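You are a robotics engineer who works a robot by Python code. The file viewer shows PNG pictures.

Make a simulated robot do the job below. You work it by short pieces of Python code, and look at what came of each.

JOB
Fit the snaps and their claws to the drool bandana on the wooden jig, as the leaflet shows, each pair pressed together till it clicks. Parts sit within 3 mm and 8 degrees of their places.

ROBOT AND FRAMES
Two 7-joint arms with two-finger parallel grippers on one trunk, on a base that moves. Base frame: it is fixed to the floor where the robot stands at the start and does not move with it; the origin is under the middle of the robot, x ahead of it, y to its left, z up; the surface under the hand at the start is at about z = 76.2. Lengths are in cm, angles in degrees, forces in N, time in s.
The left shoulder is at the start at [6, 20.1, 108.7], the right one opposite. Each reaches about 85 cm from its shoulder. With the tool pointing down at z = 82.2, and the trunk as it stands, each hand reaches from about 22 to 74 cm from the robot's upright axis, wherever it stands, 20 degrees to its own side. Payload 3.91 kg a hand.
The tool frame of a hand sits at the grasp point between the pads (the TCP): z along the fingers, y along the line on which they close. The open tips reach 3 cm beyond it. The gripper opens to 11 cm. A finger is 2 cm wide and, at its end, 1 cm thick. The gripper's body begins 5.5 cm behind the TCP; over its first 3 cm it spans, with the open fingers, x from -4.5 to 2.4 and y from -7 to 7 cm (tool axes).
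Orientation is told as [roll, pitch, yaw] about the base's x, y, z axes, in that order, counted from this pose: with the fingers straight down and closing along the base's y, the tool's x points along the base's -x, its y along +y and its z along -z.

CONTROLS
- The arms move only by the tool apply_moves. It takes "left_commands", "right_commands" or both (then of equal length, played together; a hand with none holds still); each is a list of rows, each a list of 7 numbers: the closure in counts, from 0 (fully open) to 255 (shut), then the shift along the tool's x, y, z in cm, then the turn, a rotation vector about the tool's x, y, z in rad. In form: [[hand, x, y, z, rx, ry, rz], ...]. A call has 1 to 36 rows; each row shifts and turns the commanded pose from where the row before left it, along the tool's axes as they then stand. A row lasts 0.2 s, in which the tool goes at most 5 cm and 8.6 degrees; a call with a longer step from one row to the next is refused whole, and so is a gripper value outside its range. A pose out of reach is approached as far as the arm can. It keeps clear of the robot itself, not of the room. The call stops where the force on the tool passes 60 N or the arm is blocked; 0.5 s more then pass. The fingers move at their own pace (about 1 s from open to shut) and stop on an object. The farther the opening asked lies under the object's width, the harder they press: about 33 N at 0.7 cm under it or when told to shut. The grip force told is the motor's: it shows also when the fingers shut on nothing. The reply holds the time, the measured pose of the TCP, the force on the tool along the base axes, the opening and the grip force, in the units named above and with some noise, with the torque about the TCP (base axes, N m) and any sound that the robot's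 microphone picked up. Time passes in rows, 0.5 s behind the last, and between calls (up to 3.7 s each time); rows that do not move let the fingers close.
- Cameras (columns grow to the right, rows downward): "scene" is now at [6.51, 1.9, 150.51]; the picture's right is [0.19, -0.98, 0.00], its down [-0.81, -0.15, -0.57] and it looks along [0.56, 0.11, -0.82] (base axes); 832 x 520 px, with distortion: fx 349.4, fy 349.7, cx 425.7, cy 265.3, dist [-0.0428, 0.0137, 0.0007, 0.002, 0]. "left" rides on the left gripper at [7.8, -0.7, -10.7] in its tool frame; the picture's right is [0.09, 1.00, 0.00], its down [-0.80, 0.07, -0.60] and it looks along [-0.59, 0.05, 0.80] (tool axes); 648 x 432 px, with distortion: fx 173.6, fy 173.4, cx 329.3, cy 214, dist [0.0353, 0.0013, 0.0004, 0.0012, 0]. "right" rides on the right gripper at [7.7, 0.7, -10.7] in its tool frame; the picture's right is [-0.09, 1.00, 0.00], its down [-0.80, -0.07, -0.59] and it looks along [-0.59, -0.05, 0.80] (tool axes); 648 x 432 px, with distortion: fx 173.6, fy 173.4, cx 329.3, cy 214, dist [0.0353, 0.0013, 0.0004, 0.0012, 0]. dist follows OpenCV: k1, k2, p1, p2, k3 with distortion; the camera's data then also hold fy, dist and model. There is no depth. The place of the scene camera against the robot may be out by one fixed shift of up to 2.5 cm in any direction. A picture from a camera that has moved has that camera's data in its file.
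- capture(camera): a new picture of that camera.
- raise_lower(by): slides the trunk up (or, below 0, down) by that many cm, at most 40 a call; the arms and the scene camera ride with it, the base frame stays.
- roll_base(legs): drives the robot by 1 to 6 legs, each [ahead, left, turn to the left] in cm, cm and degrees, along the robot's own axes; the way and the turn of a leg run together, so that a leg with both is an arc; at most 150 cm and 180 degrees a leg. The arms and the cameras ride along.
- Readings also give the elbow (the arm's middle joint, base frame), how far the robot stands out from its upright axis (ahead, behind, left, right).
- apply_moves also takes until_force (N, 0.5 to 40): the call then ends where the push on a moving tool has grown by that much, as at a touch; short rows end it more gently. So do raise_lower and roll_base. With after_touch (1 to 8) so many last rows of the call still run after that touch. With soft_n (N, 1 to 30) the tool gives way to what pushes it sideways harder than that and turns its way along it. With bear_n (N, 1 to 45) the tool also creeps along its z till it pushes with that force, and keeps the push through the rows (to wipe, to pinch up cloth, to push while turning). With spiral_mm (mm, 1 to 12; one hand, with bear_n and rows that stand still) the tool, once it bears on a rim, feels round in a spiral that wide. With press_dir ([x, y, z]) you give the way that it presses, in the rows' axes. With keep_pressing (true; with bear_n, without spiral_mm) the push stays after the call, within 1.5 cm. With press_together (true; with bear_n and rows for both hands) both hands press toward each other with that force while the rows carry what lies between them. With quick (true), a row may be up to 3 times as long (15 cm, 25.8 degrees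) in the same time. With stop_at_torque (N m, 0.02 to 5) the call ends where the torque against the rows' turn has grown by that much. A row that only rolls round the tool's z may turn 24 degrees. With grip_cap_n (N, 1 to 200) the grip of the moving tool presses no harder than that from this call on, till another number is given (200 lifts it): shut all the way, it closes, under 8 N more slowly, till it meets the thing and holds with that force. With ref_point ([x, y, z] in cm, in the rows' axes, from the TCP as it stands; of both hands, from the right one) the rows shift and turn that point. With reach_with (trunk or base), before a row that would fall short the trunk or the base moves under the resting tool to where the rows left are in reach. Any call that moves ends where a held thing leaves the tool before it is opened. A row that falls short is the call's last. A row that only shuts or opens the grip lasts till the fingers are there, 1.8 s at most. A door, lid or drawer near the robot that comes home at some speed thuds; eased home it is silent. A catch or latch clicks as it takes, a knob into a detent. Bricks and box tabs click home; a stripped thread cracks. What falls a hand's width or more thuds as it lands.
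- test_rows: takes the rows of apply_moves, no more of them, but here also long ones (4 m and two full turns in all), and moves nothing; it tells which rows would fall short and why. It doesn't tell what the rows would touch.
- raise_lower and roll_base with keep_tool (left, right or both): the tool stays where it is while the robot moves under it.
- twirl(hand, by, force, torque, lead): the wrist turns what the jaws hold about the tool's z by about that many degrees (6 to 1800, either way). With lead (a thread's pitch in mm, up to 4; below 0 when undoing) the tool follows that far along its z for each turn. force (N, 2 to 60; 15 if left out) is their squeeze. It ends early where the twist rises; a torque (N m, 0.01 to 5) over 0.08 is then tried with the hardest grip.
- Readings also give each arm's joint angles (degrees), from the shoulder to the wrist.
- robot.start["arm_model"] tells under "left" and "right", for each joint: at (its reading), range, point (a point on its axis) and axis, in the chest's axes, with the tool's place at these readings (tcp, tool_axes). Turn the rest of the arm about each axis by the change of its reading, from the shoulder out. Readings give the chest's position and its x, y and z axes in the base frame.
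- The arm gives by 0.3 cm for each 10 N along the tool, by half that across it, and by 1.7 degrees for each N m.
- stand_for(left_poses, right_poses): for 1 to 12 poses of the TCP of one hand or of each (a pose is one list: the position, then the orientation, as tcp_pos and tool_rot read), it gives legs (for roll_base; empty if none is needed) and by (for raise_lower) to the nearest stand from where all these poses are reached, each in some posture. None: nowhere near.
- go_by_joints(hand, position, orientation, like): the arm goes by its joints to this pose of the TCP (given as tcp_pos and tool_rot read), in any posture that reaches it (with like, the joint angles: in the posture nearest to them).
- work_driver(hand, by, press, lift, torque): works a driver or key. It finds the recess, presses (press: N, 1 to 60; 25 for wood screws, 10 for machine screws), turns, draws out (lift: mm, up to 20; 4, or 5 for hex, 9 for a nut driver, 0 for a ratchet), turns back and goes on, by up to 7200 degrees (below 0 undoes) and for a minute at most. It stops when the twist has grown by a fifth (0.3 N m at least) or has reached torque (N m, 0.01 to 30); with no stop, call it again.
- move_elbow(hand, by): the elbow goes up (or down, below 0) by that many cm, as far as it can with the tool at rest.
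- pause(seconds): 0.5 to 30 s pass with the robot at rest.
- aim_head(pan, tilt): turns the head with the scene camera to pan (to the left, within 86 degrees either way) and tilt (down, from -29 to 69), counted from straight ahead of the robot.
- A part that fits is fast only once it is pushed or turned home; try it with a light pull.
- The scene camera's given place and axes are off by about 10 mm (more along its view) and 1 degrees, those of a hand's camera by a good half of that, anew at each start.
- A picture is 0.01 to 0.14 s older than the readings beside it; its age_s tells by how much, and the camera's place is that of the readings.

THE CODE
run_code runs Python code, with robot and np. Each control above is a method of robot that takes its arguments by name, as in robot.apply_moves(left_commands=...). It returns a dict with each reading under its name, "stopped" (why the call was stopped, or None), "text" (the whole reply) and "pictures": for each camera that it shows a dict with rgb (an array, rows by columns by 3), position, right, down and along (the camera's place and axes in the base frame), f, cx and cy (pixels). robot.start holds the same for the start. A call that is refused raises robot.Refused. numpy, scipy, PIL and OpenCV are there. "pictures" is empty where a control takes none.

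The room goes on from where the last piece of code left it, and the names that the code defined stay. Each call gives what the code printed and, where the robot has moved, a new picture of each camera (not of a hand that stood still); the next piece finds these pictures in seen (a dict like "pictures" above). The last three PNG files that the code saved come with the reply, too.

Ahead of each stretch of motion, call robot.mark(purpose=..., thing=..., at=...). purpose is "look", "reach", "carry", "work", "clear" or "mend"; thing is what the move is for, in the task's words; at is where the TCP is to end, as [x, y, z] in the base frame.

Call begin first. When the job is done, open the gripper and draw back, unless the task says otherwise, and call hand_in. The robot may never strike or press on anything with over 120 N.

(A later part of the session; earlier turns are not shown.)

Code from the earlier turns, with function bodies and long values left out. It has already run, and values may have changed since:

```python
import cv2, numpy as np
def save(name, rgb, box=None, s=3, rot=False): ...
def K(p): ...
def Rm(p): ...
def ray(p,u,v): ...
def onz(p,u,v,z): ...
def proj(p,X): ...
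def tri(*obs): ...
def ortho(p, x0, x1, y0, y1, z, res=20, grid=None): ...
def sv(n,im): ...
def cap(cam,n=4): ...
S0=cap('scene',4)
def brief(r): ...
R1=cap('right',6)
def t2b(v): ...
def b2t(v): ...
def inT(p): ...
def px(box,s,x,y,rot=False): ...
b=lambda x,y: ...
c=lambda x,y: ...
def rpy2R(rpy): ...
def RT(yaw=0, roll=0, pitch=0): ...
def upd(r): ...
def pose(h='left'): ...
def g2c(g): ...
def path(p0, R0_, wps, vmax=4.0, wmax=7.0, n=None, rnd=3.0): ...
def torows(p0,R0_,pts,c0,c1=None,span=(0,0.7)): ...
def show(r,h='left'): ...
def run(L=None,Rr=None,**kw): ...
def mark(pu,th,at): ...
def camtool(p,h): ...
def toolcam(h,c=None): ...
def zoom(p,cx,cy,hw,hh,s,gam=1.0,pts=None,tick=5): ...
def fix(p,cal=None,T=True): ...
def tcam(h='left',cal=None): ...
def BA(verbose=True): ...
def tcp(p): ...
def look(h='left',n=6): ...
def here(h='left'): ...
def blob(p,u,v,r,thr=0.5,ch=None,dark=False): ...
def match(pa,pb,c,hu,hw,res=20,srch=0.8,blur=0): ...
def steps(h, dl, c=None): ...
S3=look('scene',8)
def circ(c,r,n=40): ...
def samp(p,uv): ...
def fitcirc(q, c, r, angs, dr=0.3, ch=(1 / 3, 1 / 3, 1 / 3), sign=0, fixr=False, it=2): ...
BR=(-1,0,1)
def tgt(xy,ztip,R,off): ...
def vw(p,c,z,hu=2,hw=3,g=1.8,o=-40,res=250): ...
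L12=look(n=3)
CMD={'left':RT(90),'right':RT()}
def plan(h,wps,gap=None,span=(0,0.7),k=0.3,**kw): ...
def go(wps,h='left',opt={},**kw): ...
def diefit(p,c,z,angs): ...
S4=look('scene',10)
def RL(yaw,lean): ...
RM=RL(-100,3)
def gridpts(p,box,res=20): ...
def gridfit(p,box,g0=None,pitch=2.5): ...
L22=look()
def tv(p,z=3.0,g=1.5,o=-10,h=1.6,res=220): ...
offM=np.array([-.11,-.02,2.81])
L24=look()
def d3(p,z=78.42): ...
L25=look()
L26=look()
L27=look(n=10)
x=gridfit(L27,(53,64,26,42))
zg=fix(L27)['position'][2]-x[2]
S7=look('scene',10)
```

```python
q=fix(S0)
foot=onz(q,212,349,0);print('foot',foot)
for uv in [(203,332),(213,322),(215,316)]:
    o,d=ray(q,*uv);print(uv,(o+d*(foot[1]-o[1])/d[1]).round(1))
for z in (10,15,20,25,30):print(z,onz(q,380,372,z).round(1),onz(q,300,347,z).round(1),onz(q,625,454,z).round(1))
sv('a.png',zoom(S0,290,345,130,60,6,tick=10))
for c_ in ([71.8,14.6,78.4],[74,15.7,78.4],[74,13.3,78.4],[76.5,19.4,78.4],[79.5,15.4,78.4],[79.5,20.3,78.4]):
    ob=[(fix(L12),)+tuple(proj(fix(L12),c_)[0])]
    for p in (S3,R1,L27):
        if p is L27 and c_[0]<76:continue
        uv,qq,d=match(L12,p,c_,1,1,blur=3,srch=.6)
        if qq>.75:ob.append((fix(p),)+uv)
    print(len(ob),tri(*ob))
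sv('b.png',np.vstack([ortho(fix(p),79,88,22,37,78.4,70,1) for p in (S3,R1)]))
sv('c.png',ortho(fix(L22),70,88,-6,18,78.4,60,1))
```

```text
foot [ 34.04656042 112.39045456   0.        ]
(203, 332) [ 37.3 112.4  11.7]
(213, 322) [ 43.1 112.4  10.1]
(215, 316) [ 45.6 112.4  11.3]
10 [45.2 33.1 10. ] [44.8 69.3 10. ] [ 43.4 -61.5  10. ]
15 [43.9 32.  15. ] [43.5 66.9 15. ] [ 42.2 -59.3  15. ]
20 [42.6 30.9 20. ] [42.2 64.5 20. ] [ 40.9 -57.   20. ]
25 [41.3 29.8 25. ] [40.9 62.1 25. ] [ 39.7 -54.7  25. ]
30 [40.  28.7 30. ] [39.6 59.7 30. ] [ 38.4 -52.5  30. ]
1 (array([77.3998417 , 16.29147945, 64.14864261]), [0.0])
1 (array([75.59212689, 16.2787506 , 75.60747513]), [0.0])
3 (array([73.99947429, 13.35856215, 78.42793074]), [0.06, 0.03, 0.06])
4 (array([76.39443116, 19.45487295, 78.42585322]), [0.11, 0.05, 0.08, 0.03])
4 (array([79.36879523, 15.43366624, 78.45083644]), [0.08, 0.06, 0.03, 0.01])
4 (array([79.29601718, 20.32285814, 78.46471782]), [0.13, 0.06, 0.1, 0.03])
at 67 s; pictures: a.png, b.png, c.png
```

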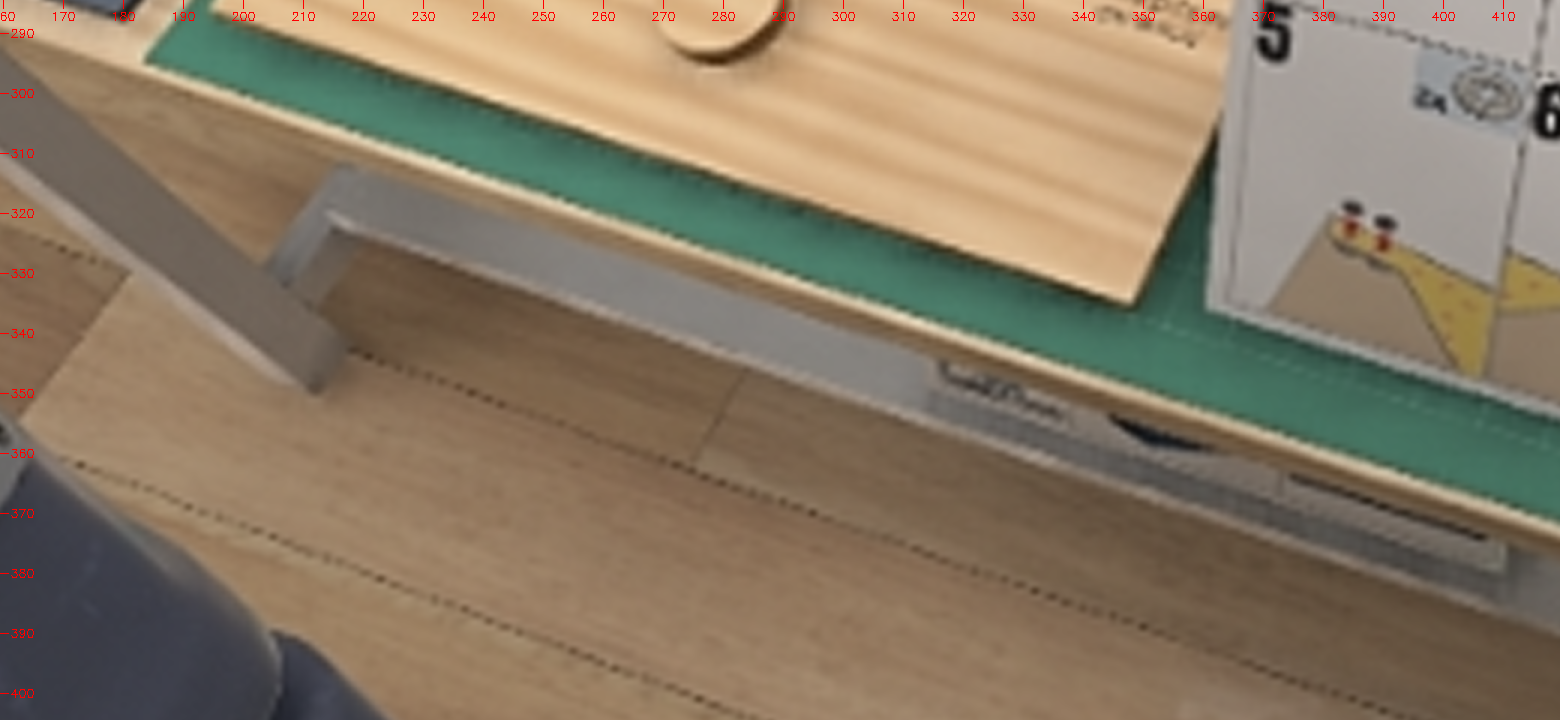

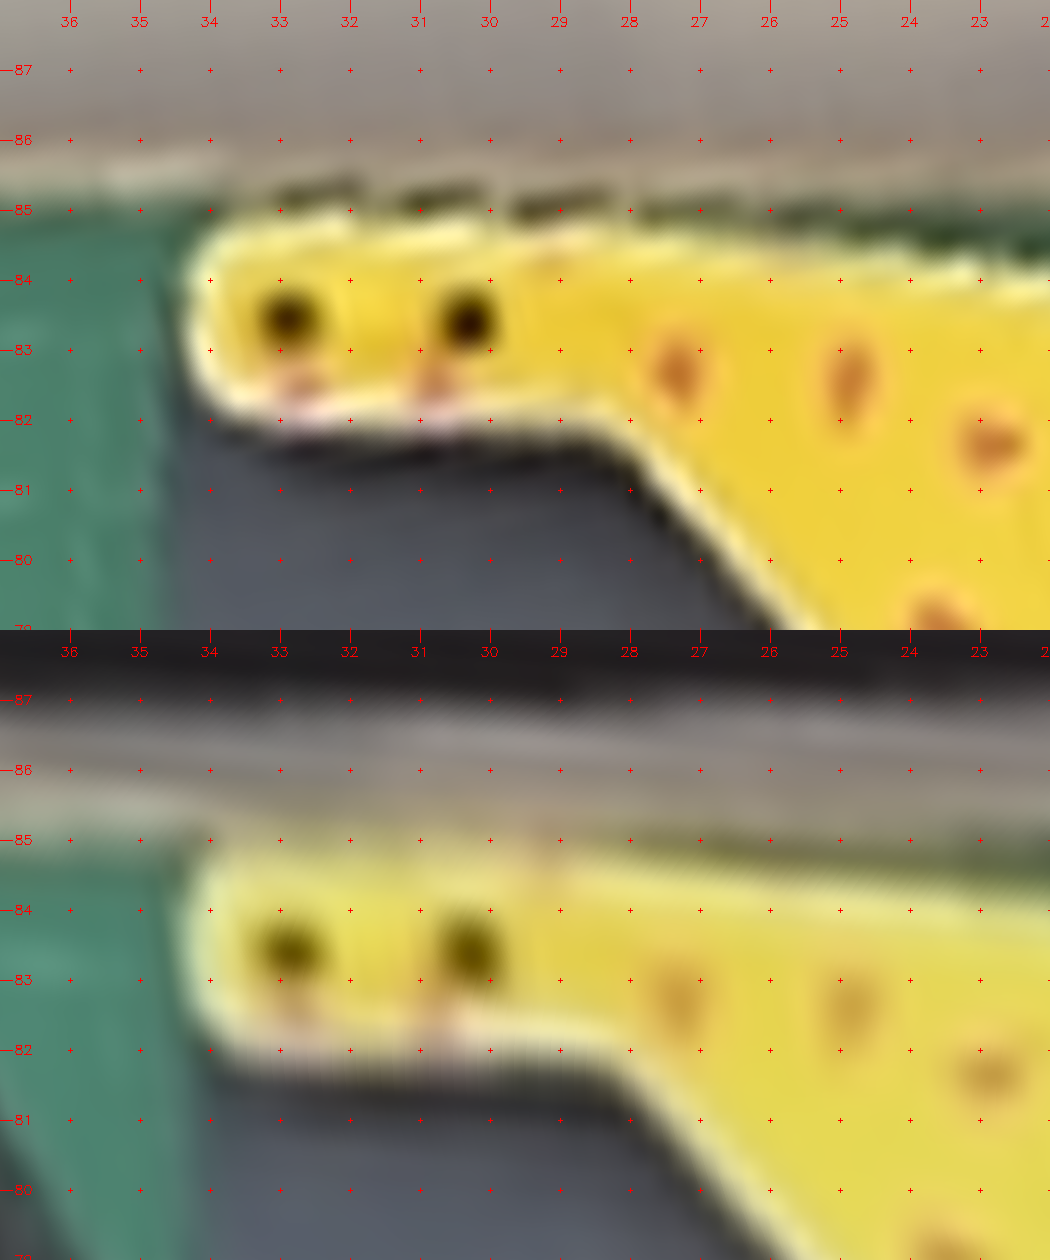

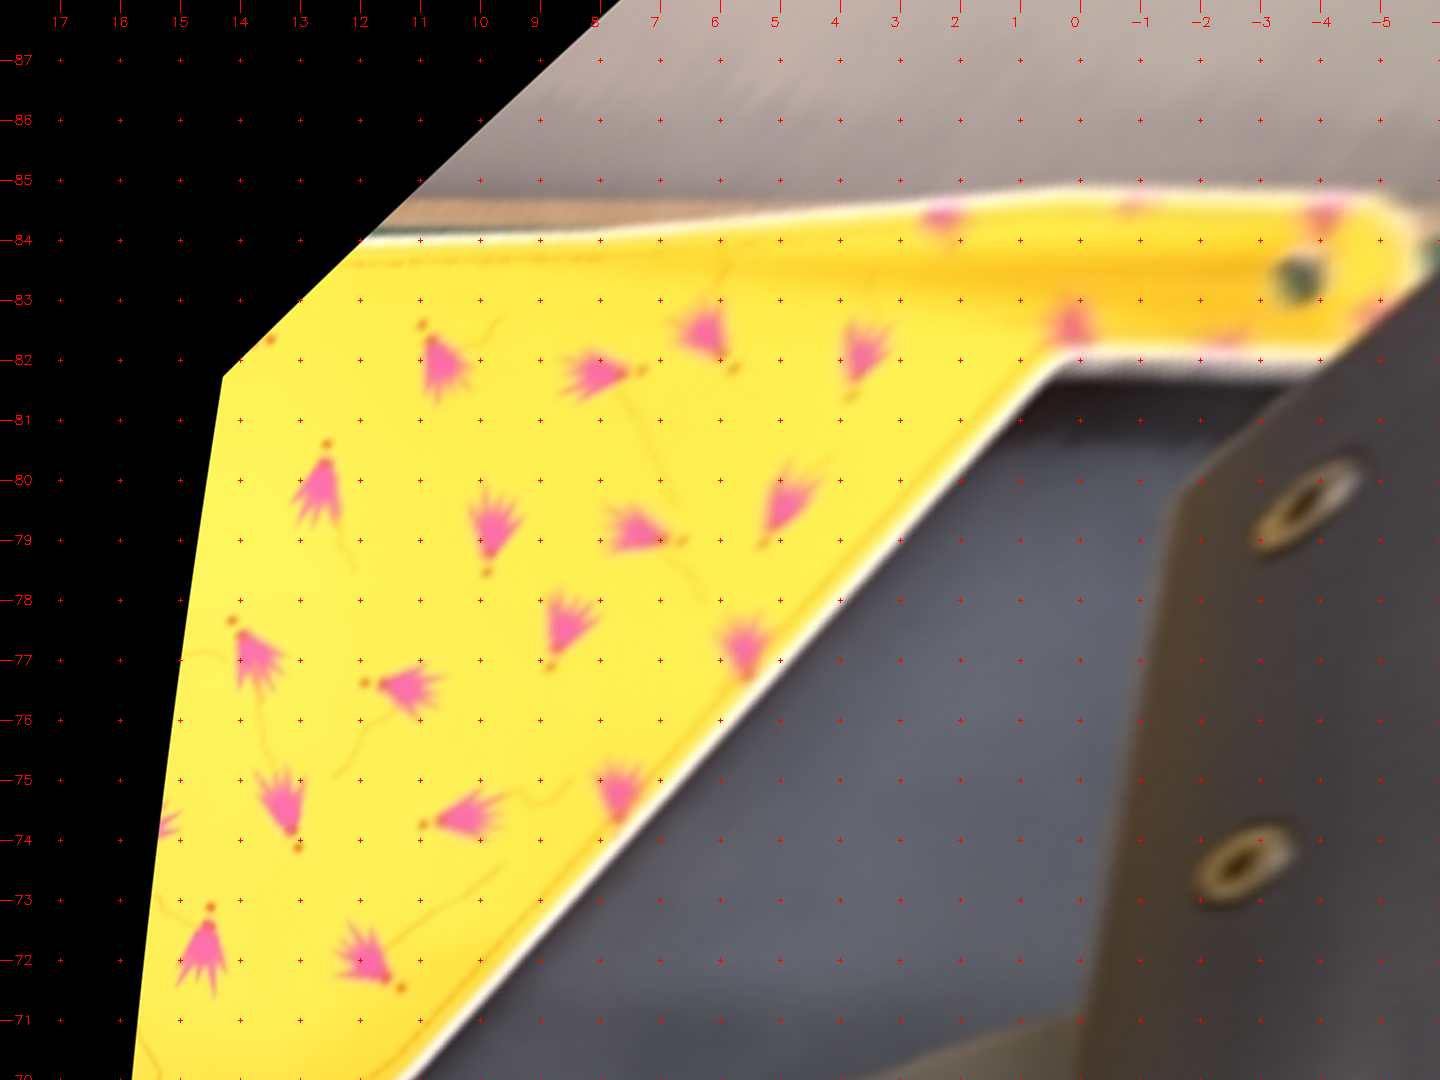

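```python
RB=RT(-90.35,0,-7)
T_=tgt([83.0,29.45],81.0,RB,[0,0])
mark('reach','drool bandana',tgt([83.42,29.45],77.9,RB,[0,0]))
p,_=here()
r=go([(p+[0,.3,3.5],RM),([55,34,87],RT(-96,-1,-2)),([68,32,88],RB)],rnd=2.5,gap=4.0,span=(.35,1))
r=upd(robot.roll_base(legs=[[4.5,0,0]]));show(r);print(r['robot x, y, heading'])
L28=look();x=gridfit(L28,(56,86,36,45))
S8=look('scene',6)
sv('a.png',np.vstack([ortho(fix(p),79,88,22,37,78.45,70,1) for p in (S8,L28)]))
sv('b.png',vw(L28,[74.6,25.6],77.0,2,3,g=1.3,o=-10))
```

```text
t 69.4 stop None | left [68.05 31.91 88.14] yaw,roll,pitch [-90.1   0.3  -7. ] F [-0.1  0.6 -0.3] T [ 0.03 -0.01 -0.01] gap 4.0 gf 0.1 elbow [ 45.  43. 129.]
    left joints allow a turn about the tool's z of : [120.0, -300.0]
t 70.9 stop None | left [72.51 32.   88.21] yaw,roll,pitch [-90.1   0.3  -7.1] F [-0.5  0.2 -0.1] T [ 0.   -0.04  0.  ] gap 4.0 gf 0.1 elbow [ 50.  44. 129.]
[16.67, 12.4, -7.0]
tcp(cam) [72.56 32.18 88.15] [-90.23   0.25  -7.14] tip [72.93 32.19 85.18]
n 1598 med 0.26 phase [-0.66  0.94] grid z 75.92 rot [-0.18 -0.11  0.25] tip over grid 9.28 tip read 85.18
at 71 s; pictures: scene, right, left, a.png, b.png
```

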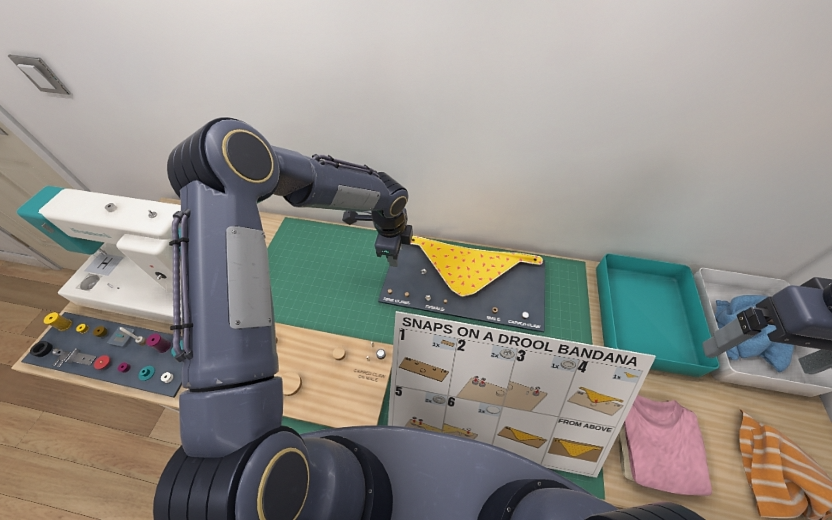

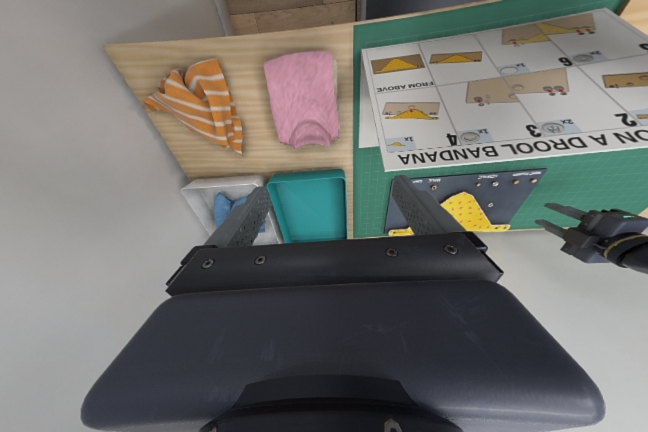

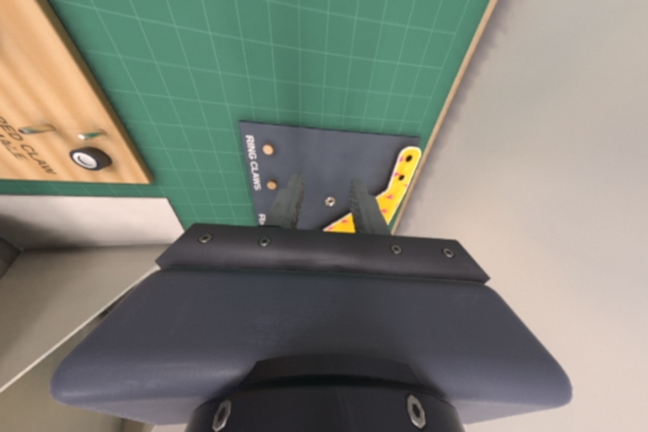

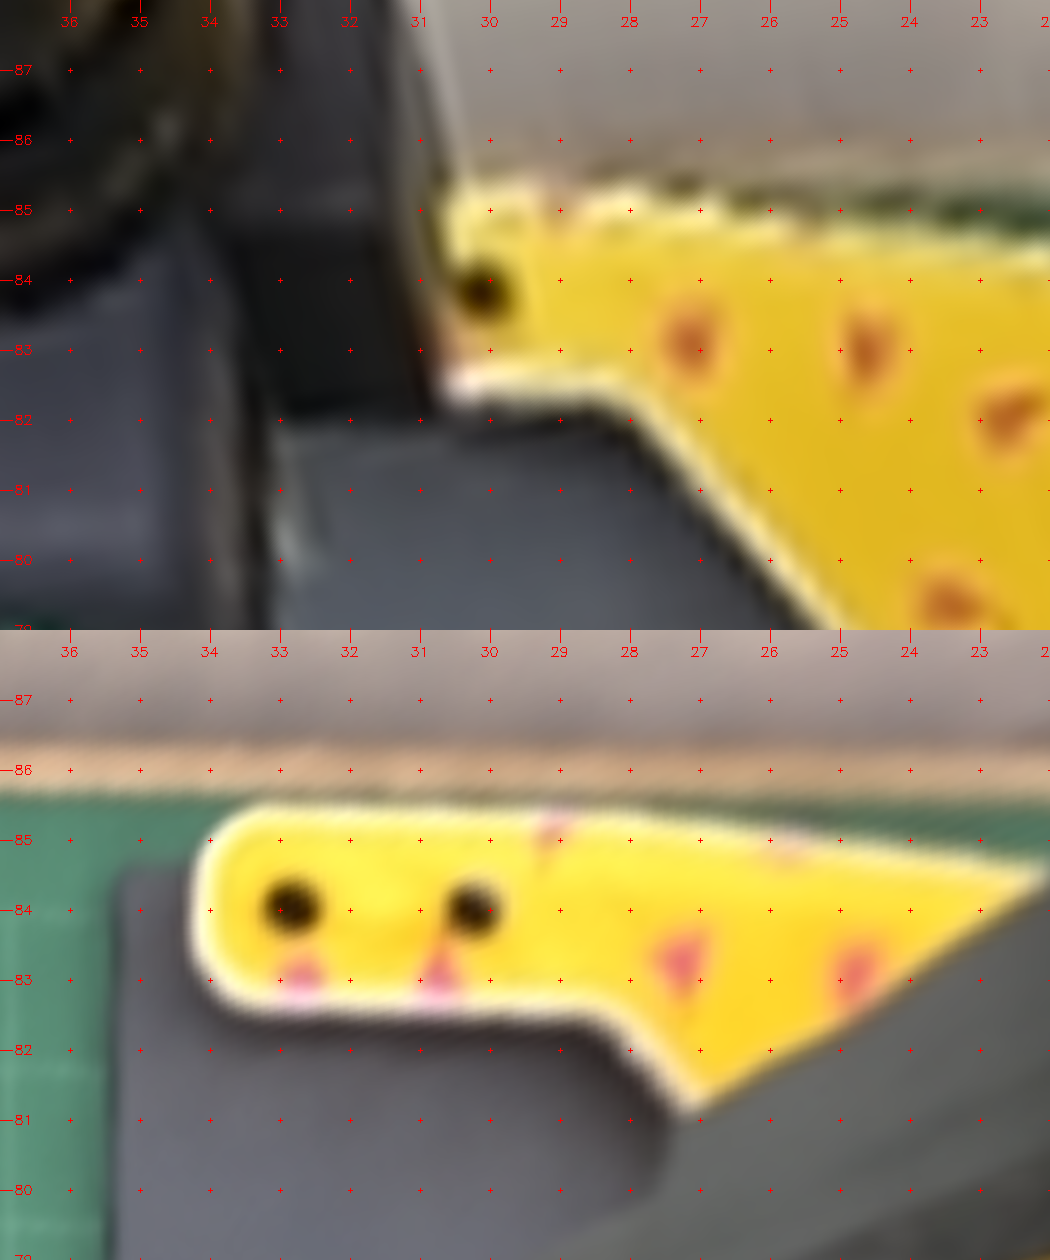

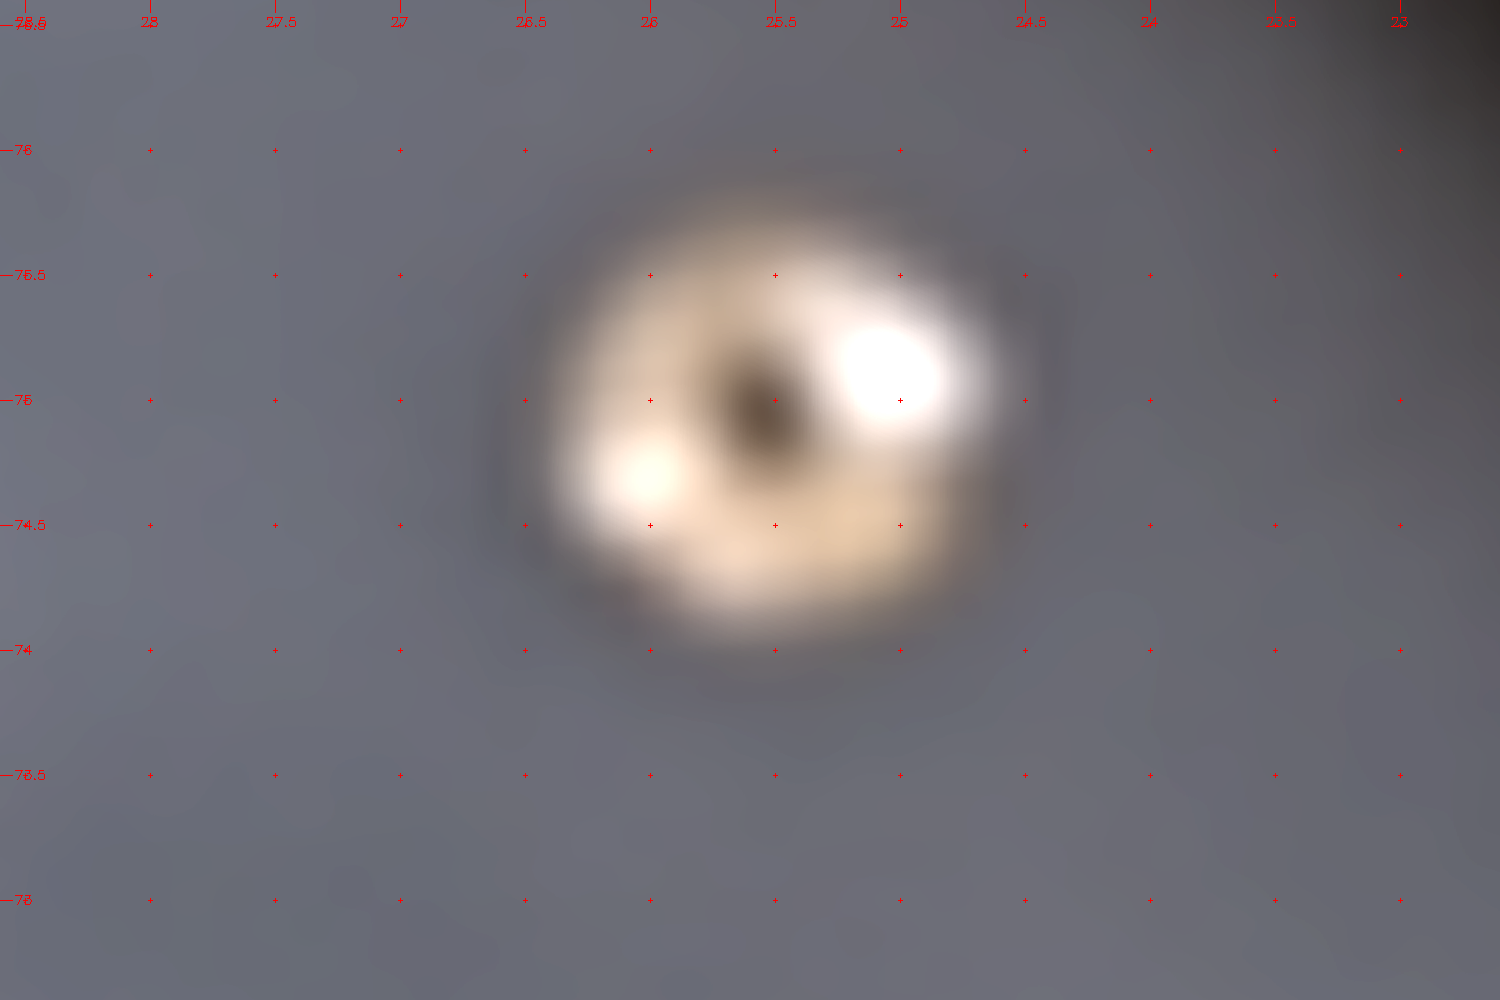

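```python
T_=tgt([83.4,29.5],80.0,RB,[0,0])
r=go([(T_+[-2.2,.3,2.5],RB),(T_,RB)],rnd=2.5,vmax=2.6)
L29=look();x=gridfit(L29,(66,86,36,45))
sv('a.png',ortho(fix(L29),79,88,22,37,78.45,100,1))
for p in(L28,L29):
    print([fitcirc(fix(p),[83.9,w,78.45],.42,np.arange(0,360,20),sign=1,dr=.3,it=3) for w in (32.83,30.25)])
```

```text
t 72.7 stop None | left [83.04 29.4  82.86] yaw,roll,pitch [-90.1   0.3  -7. ] F [-0.1 -0.2  0. ] T [-0.01 -0.    0.01] gap 4.0 gf 0.0 elbow [ 54.  39. 118.]
    left joints allow a turn about the tool's z of : [100.0, -260.0]
tcp(cam) [82.9  29.46 82.93] [-90.24   0.14  -6.92] tip [83.26 29.46 79.95]
n 351 med 0.08 phase [-0.53 -1.06] grid z 75.95 rot [-0.03 -0.03  0.01] tip over grid 4.01 tip read 79.95
[(array([84.04 , 32.829, 78.45 ]), np.float64(0.37), np.float64(0.016)), (array([83.979, 30.255, 78.45 ]), np.float64(0.339), np.float64(0.022))]
[(array([84.036, 32.657, 78.45 ]), np.float64(0.418), np.float64(0.008)), (array([83.987, 30.086, 78.45 ]), np.float64(0.4), np.float64(0.013))]
at 73 s; pictures: scene, left, a.png
```

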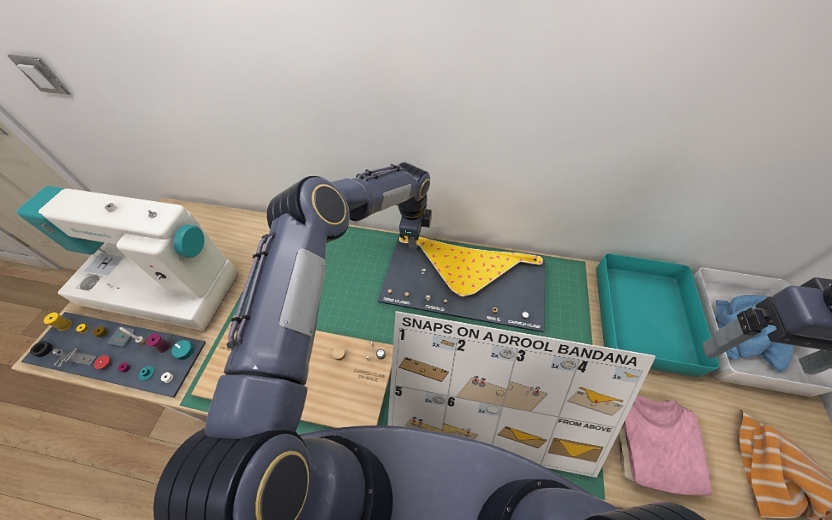

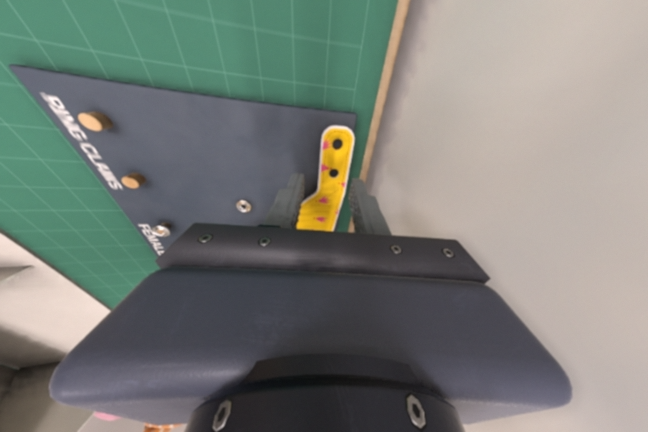

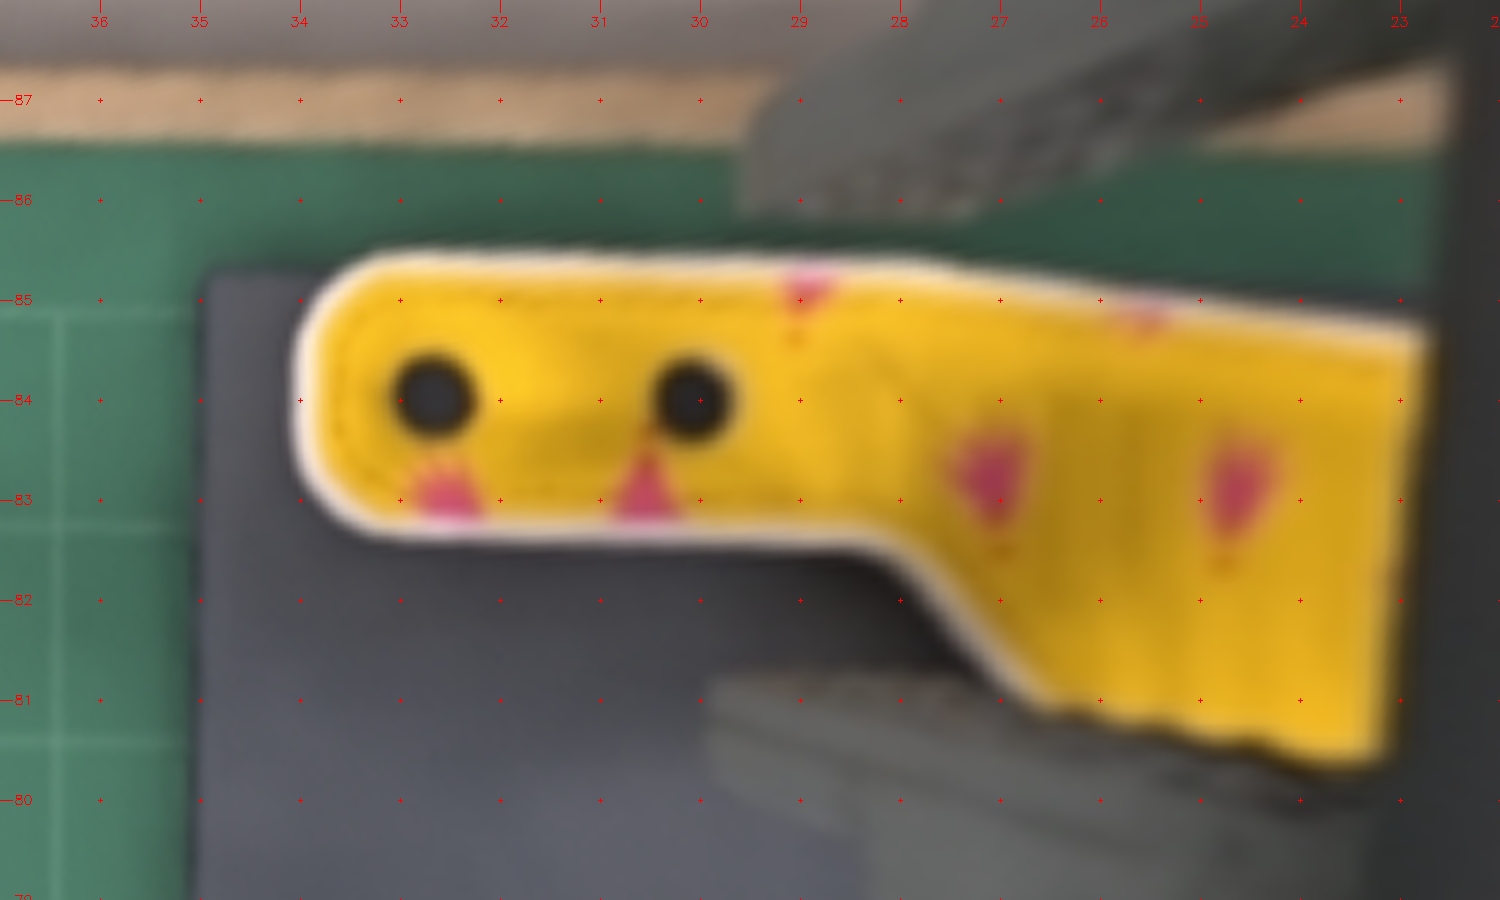

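```python
rows=steps('left',[[.25,0,-.15],[.25,.02,-.25],[.15,.02,-.35],[.06,0,-.4],[.05,0,-.4],[.03,0,-.35],[.01,0,-.17]])
for q_ in rows[:4]:q_[6]=float(np.radians(.45/4))
r=run(rows,until_force=3);CMD['left']=RB=RT(-90.8,0,-7)
L30=look()
sv('a.png',ortho(fix(L30),79,88,22,37,78.45,100,1))
print([fitcirc(fix(L30),[83.9,w,78.45],.42,np.arange(0,360,20),sign=1,dr=.3,it=3) for w in (32.7,30.1)])
```

```text
t 74.6 stop None | left [83.81 29.45 80.78] yaw,roll,pitch [-90.8   0.2  -7.1] F [-0.3  0.7  0.3] T [-0.02  0.01  0.05] gap 4.0 gf 0.0 elbow [ 54.  38. 116.]
    left joints allow a turn about the tool's z of : [100.0, -260.0]
tcp(cam) [83.91 29.47 80.92] [-90.72   0.12  -6.99] tip [84.27 29.48 77.94]
[(array([84.178, 32.649, 78.45 ]), np.float64(0.422), np.float64(0.005)), (array([84.133, 30.084, 78.45 ]), np.float64(0.397), np.float64(0.009))]
at 75 s; pictures: scene, left, a.png
```

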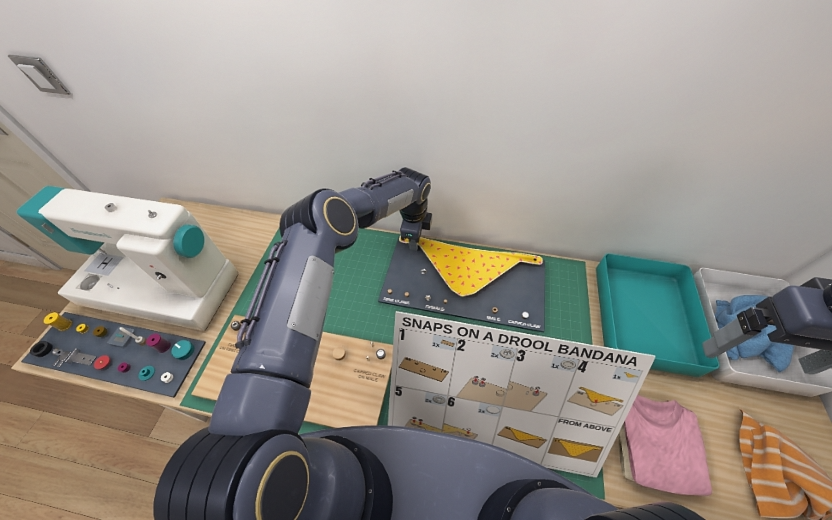

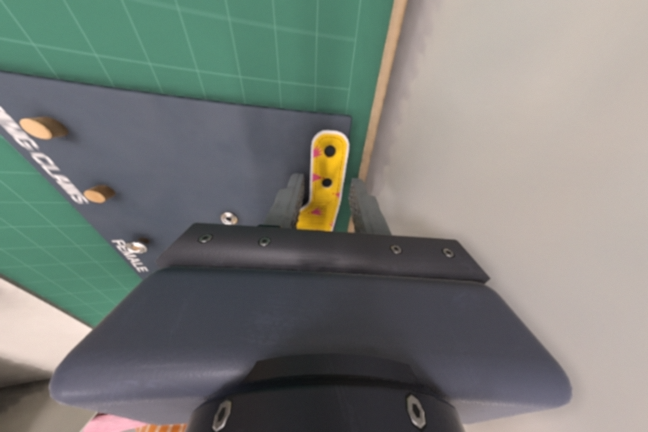

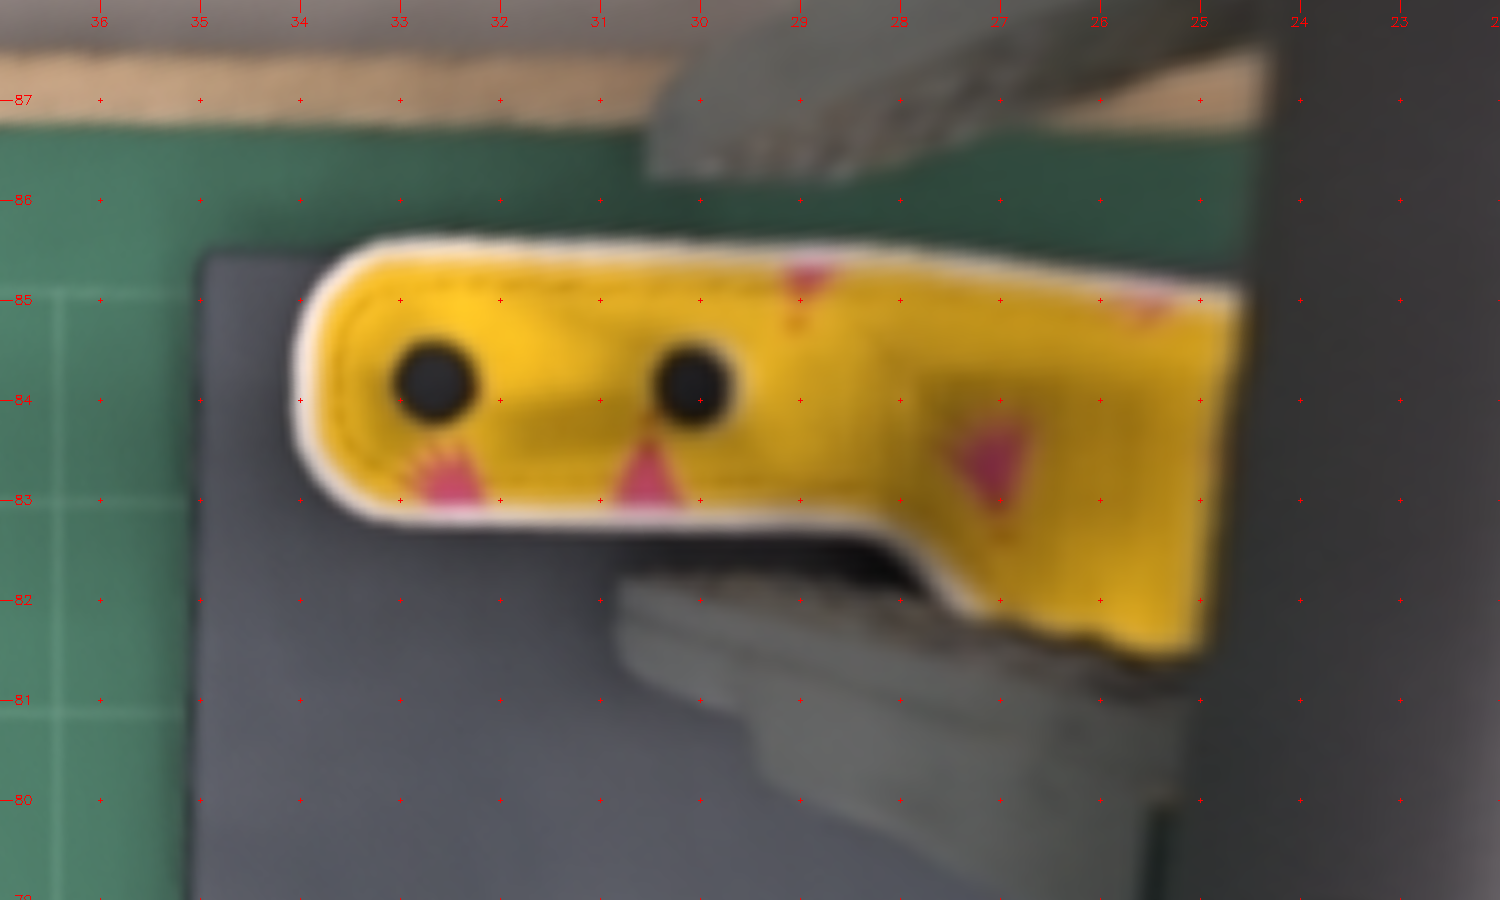

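```python
S9=look('scene',6)
r=run(steps('left',[[-.06,0,-.05]])+[[255,0,0,0,0,0,0]],grip_cap_n=28)
L31=look();S10=look('scene',6)
if 2.4<r['left_finger_gap']<3.0:
    mark('carry','drool bandana',tgt([50.4,64],78.2,RB,[0,0]))
    r=run(steps('left',[[0,0,.2],[-.05,0,.5],[-.15,0,.7],[-.2,0,.6],[-.1,0,.3]]))
    L32=look();S11=look('scene',6)
    sv('a.png',np.vstack([zoom(p,478,265,80,35,7,tick=10) for p in (S9,S10,S11)]))
    sv('b.png',np.hstack([zoom(p,325,180,35,55,7,tick=10) for p in (L30,L31,L32)]))
```

```text
t 76.2 stop None | left [83.71 29.48 80.78] yaw,roll,pitch [-90.7   0.3  -7. ] F [0.1 1.4 0.5] T [-0.    0.02 -0.01] gap 2.72 gf 26.4 elbow [ 54.  38. 115.]
    left joints allow a turn about the tool's z of : [100.0, -260.0]
tcp(cam) [83.77 29.61 80.75] [-90.76   0.32  -7.03] tip [84.14 29.63 77.77]
t 77.4 stop None | left [83.34 29.41 83.18] yaw,roll,pitch [-90.8   0.3  -7. ] F [-0.1 -0.4 -0.1] T [0.03 0.01 0.  ] gap 2.72 gf 25.9 elbow [ 54.  38. 118.]
    left joints allow a turn about the tool's z of : [100.0, -260.0]
tcp(cam) [83.29 29.5  83.18] [-90.75   0.32  -7.03] tip [83.66 29.52 80.2 ]
at 77 s; pictures: scene, left, a.png, b.png
```

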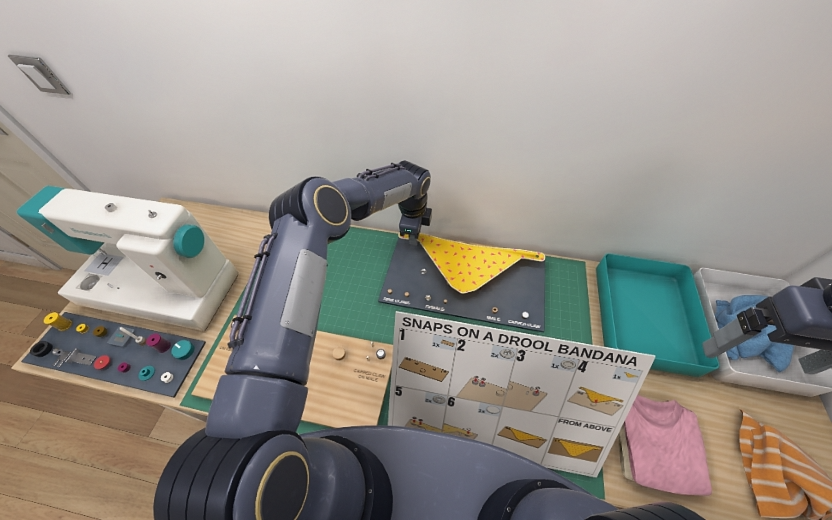

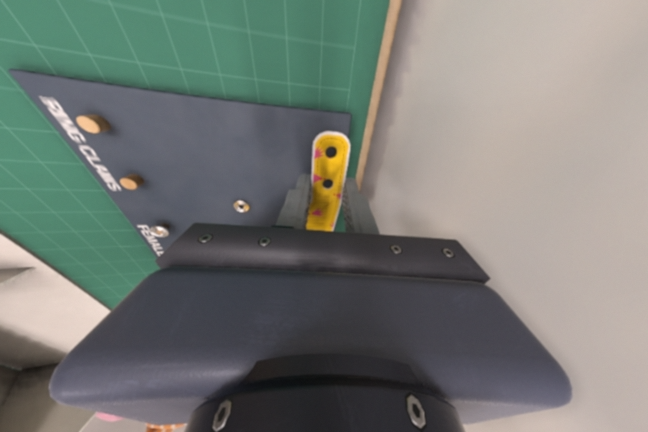

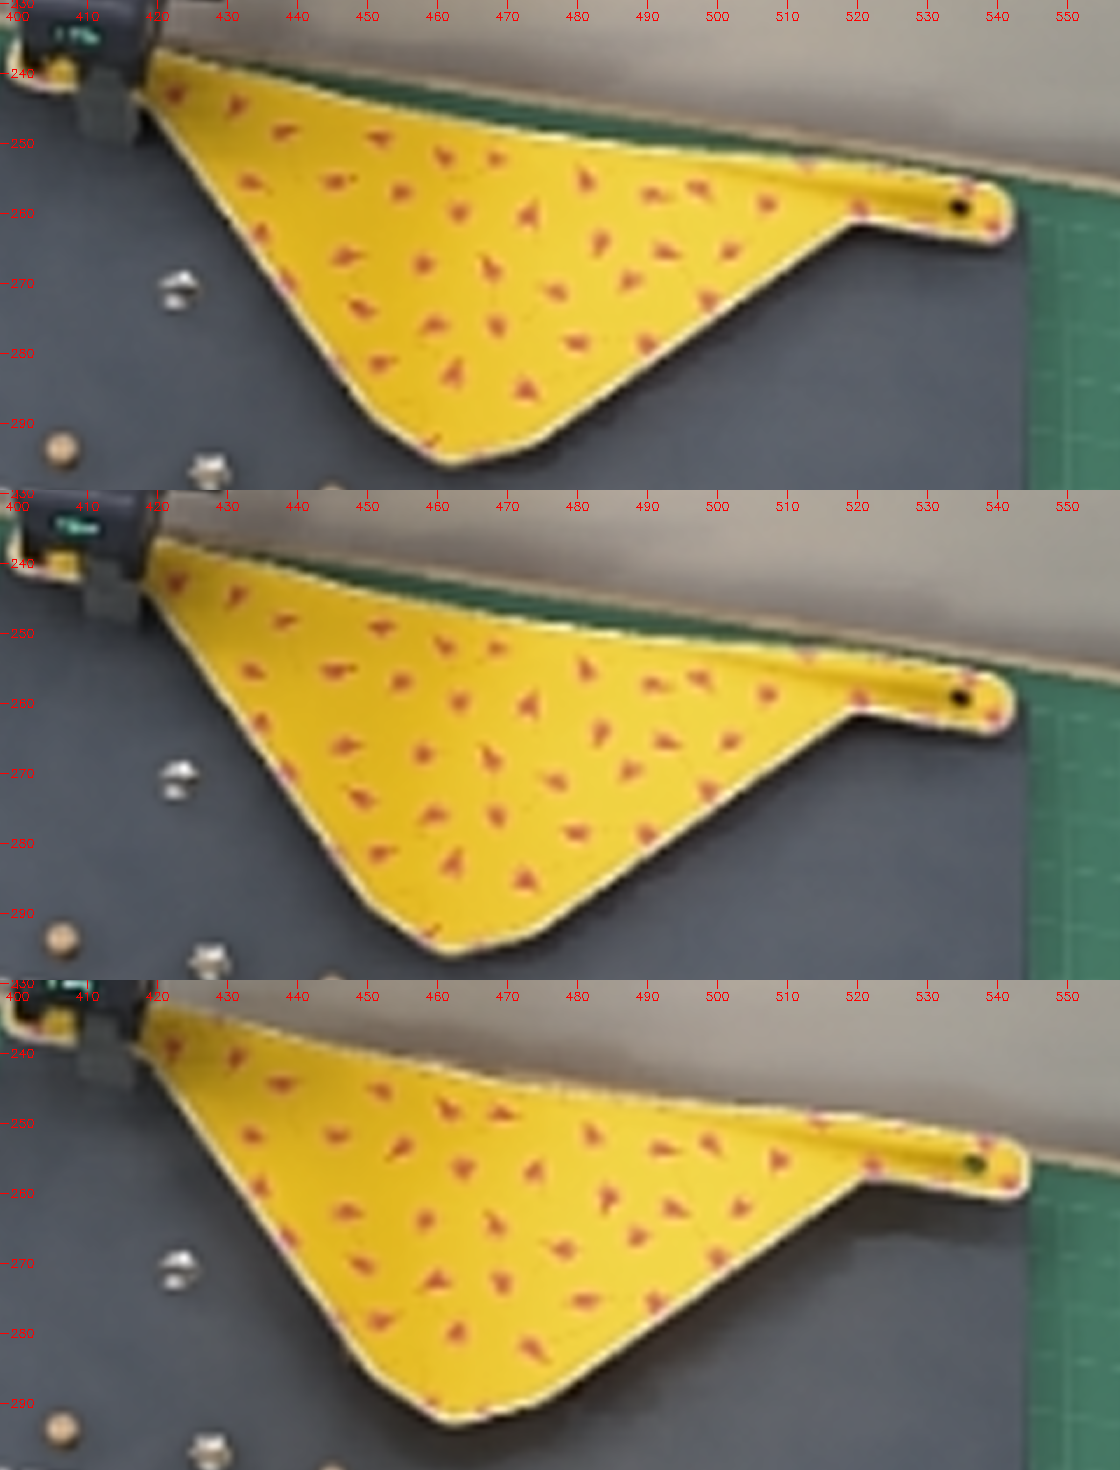

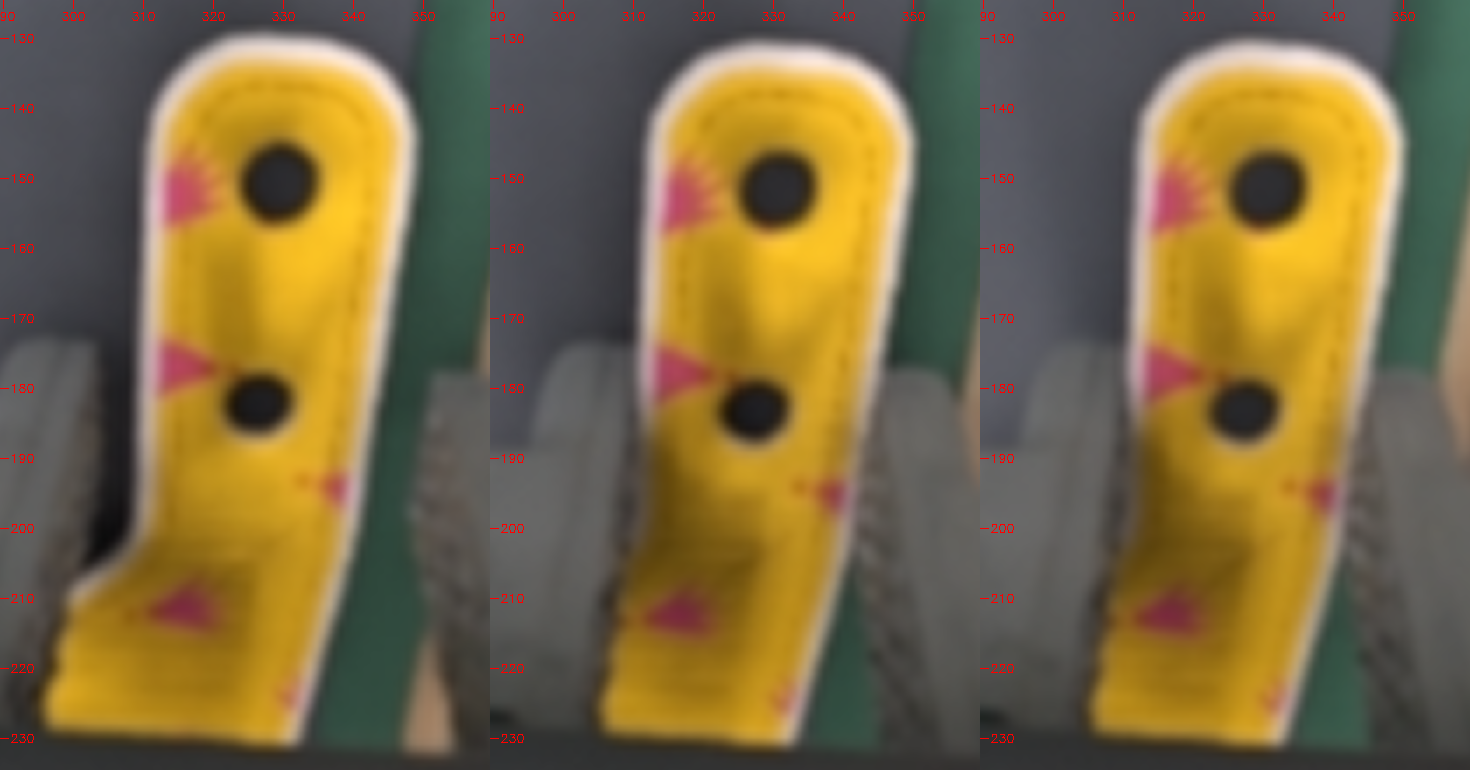

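```python
q=fix(S3)
def cen(p,X,r,dark=True,ch=None):
    u,v=proj(fix(p),X)[0];return blob(p,u,v,r,dark=dark,ch=ch)[:2]
hh=[fitcirc(q,[u,w,78.45],.4,np.arange(0,360,30),sign=1,dr=.35,it=3,fixr=True)[0] for u,w in((83.43,32.87),(83.15,-3.55))]
q=fix(S4)
dd=[fitcirc(q,[u,w,78.45],1.03,np.arange(0,360,20),ch=BR,sign=-1,dr=.4,it=3,fixr=True)[0] for u,w in((50.3,67.2),(50.1,30.7))]
print(hh,dd,[np.degrees(np.arctan2(a[0][0]-a[1][0],a[0][1]-a[1][1])) for a in(hh,dd)])
T_=tgt([53.6,64.0],81.2,RB,[0,0])
p,_=here()
r=go([(p+[-2,2,2.3],RB),([66,56,86],RB),(T_,RB)],rnd=5,vmax=2.8)
L33=look();x=gridfit(L33,(57,75,55,70));S12=look('scene',6)
sv('a.png',ortho(fix(L33),47,57,58,71,78.46,110,1))
sv('b.png',ortho(fix(S12),33,60,24,72,78.46,32,2))
```

```text
[array([83.388, 32.837, 78.45 ]), array([83.042, -3.501, 78.45 ])] [array([50.129, 67.196, 78.45 ]), array([49.986, 30.609, 78.45 ])] [np.float64(0.5455374713150636), np.float64(0.22393896054991838)]
t 81.9 stop None | left [53.21 64.05 84.16] yaw,roll,pitch [-90.8  -0.   -7.2] F [ 0.4 -0.7 -0.8] T [ 0.04 -0.02 -0.03] gap 2.72 gf 25.8 elbow [ 33.  61. 130.]
    left joints allow a turn about the tool's z of : [80.0, -360.0]
tcp(cam) [53.08 64.08 83.98] [-90.7   -0.15  -7.12] tip [53.45 64.07 81.  ]
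n 1241 med 0.29 phase [-0.66  1.02] grid z 75.87 rot [-0.23 -0.03  0.13] tip over grid 5.16 tip read 81.0
at 82 s; pictures: scene, left, a.png, b.png
```

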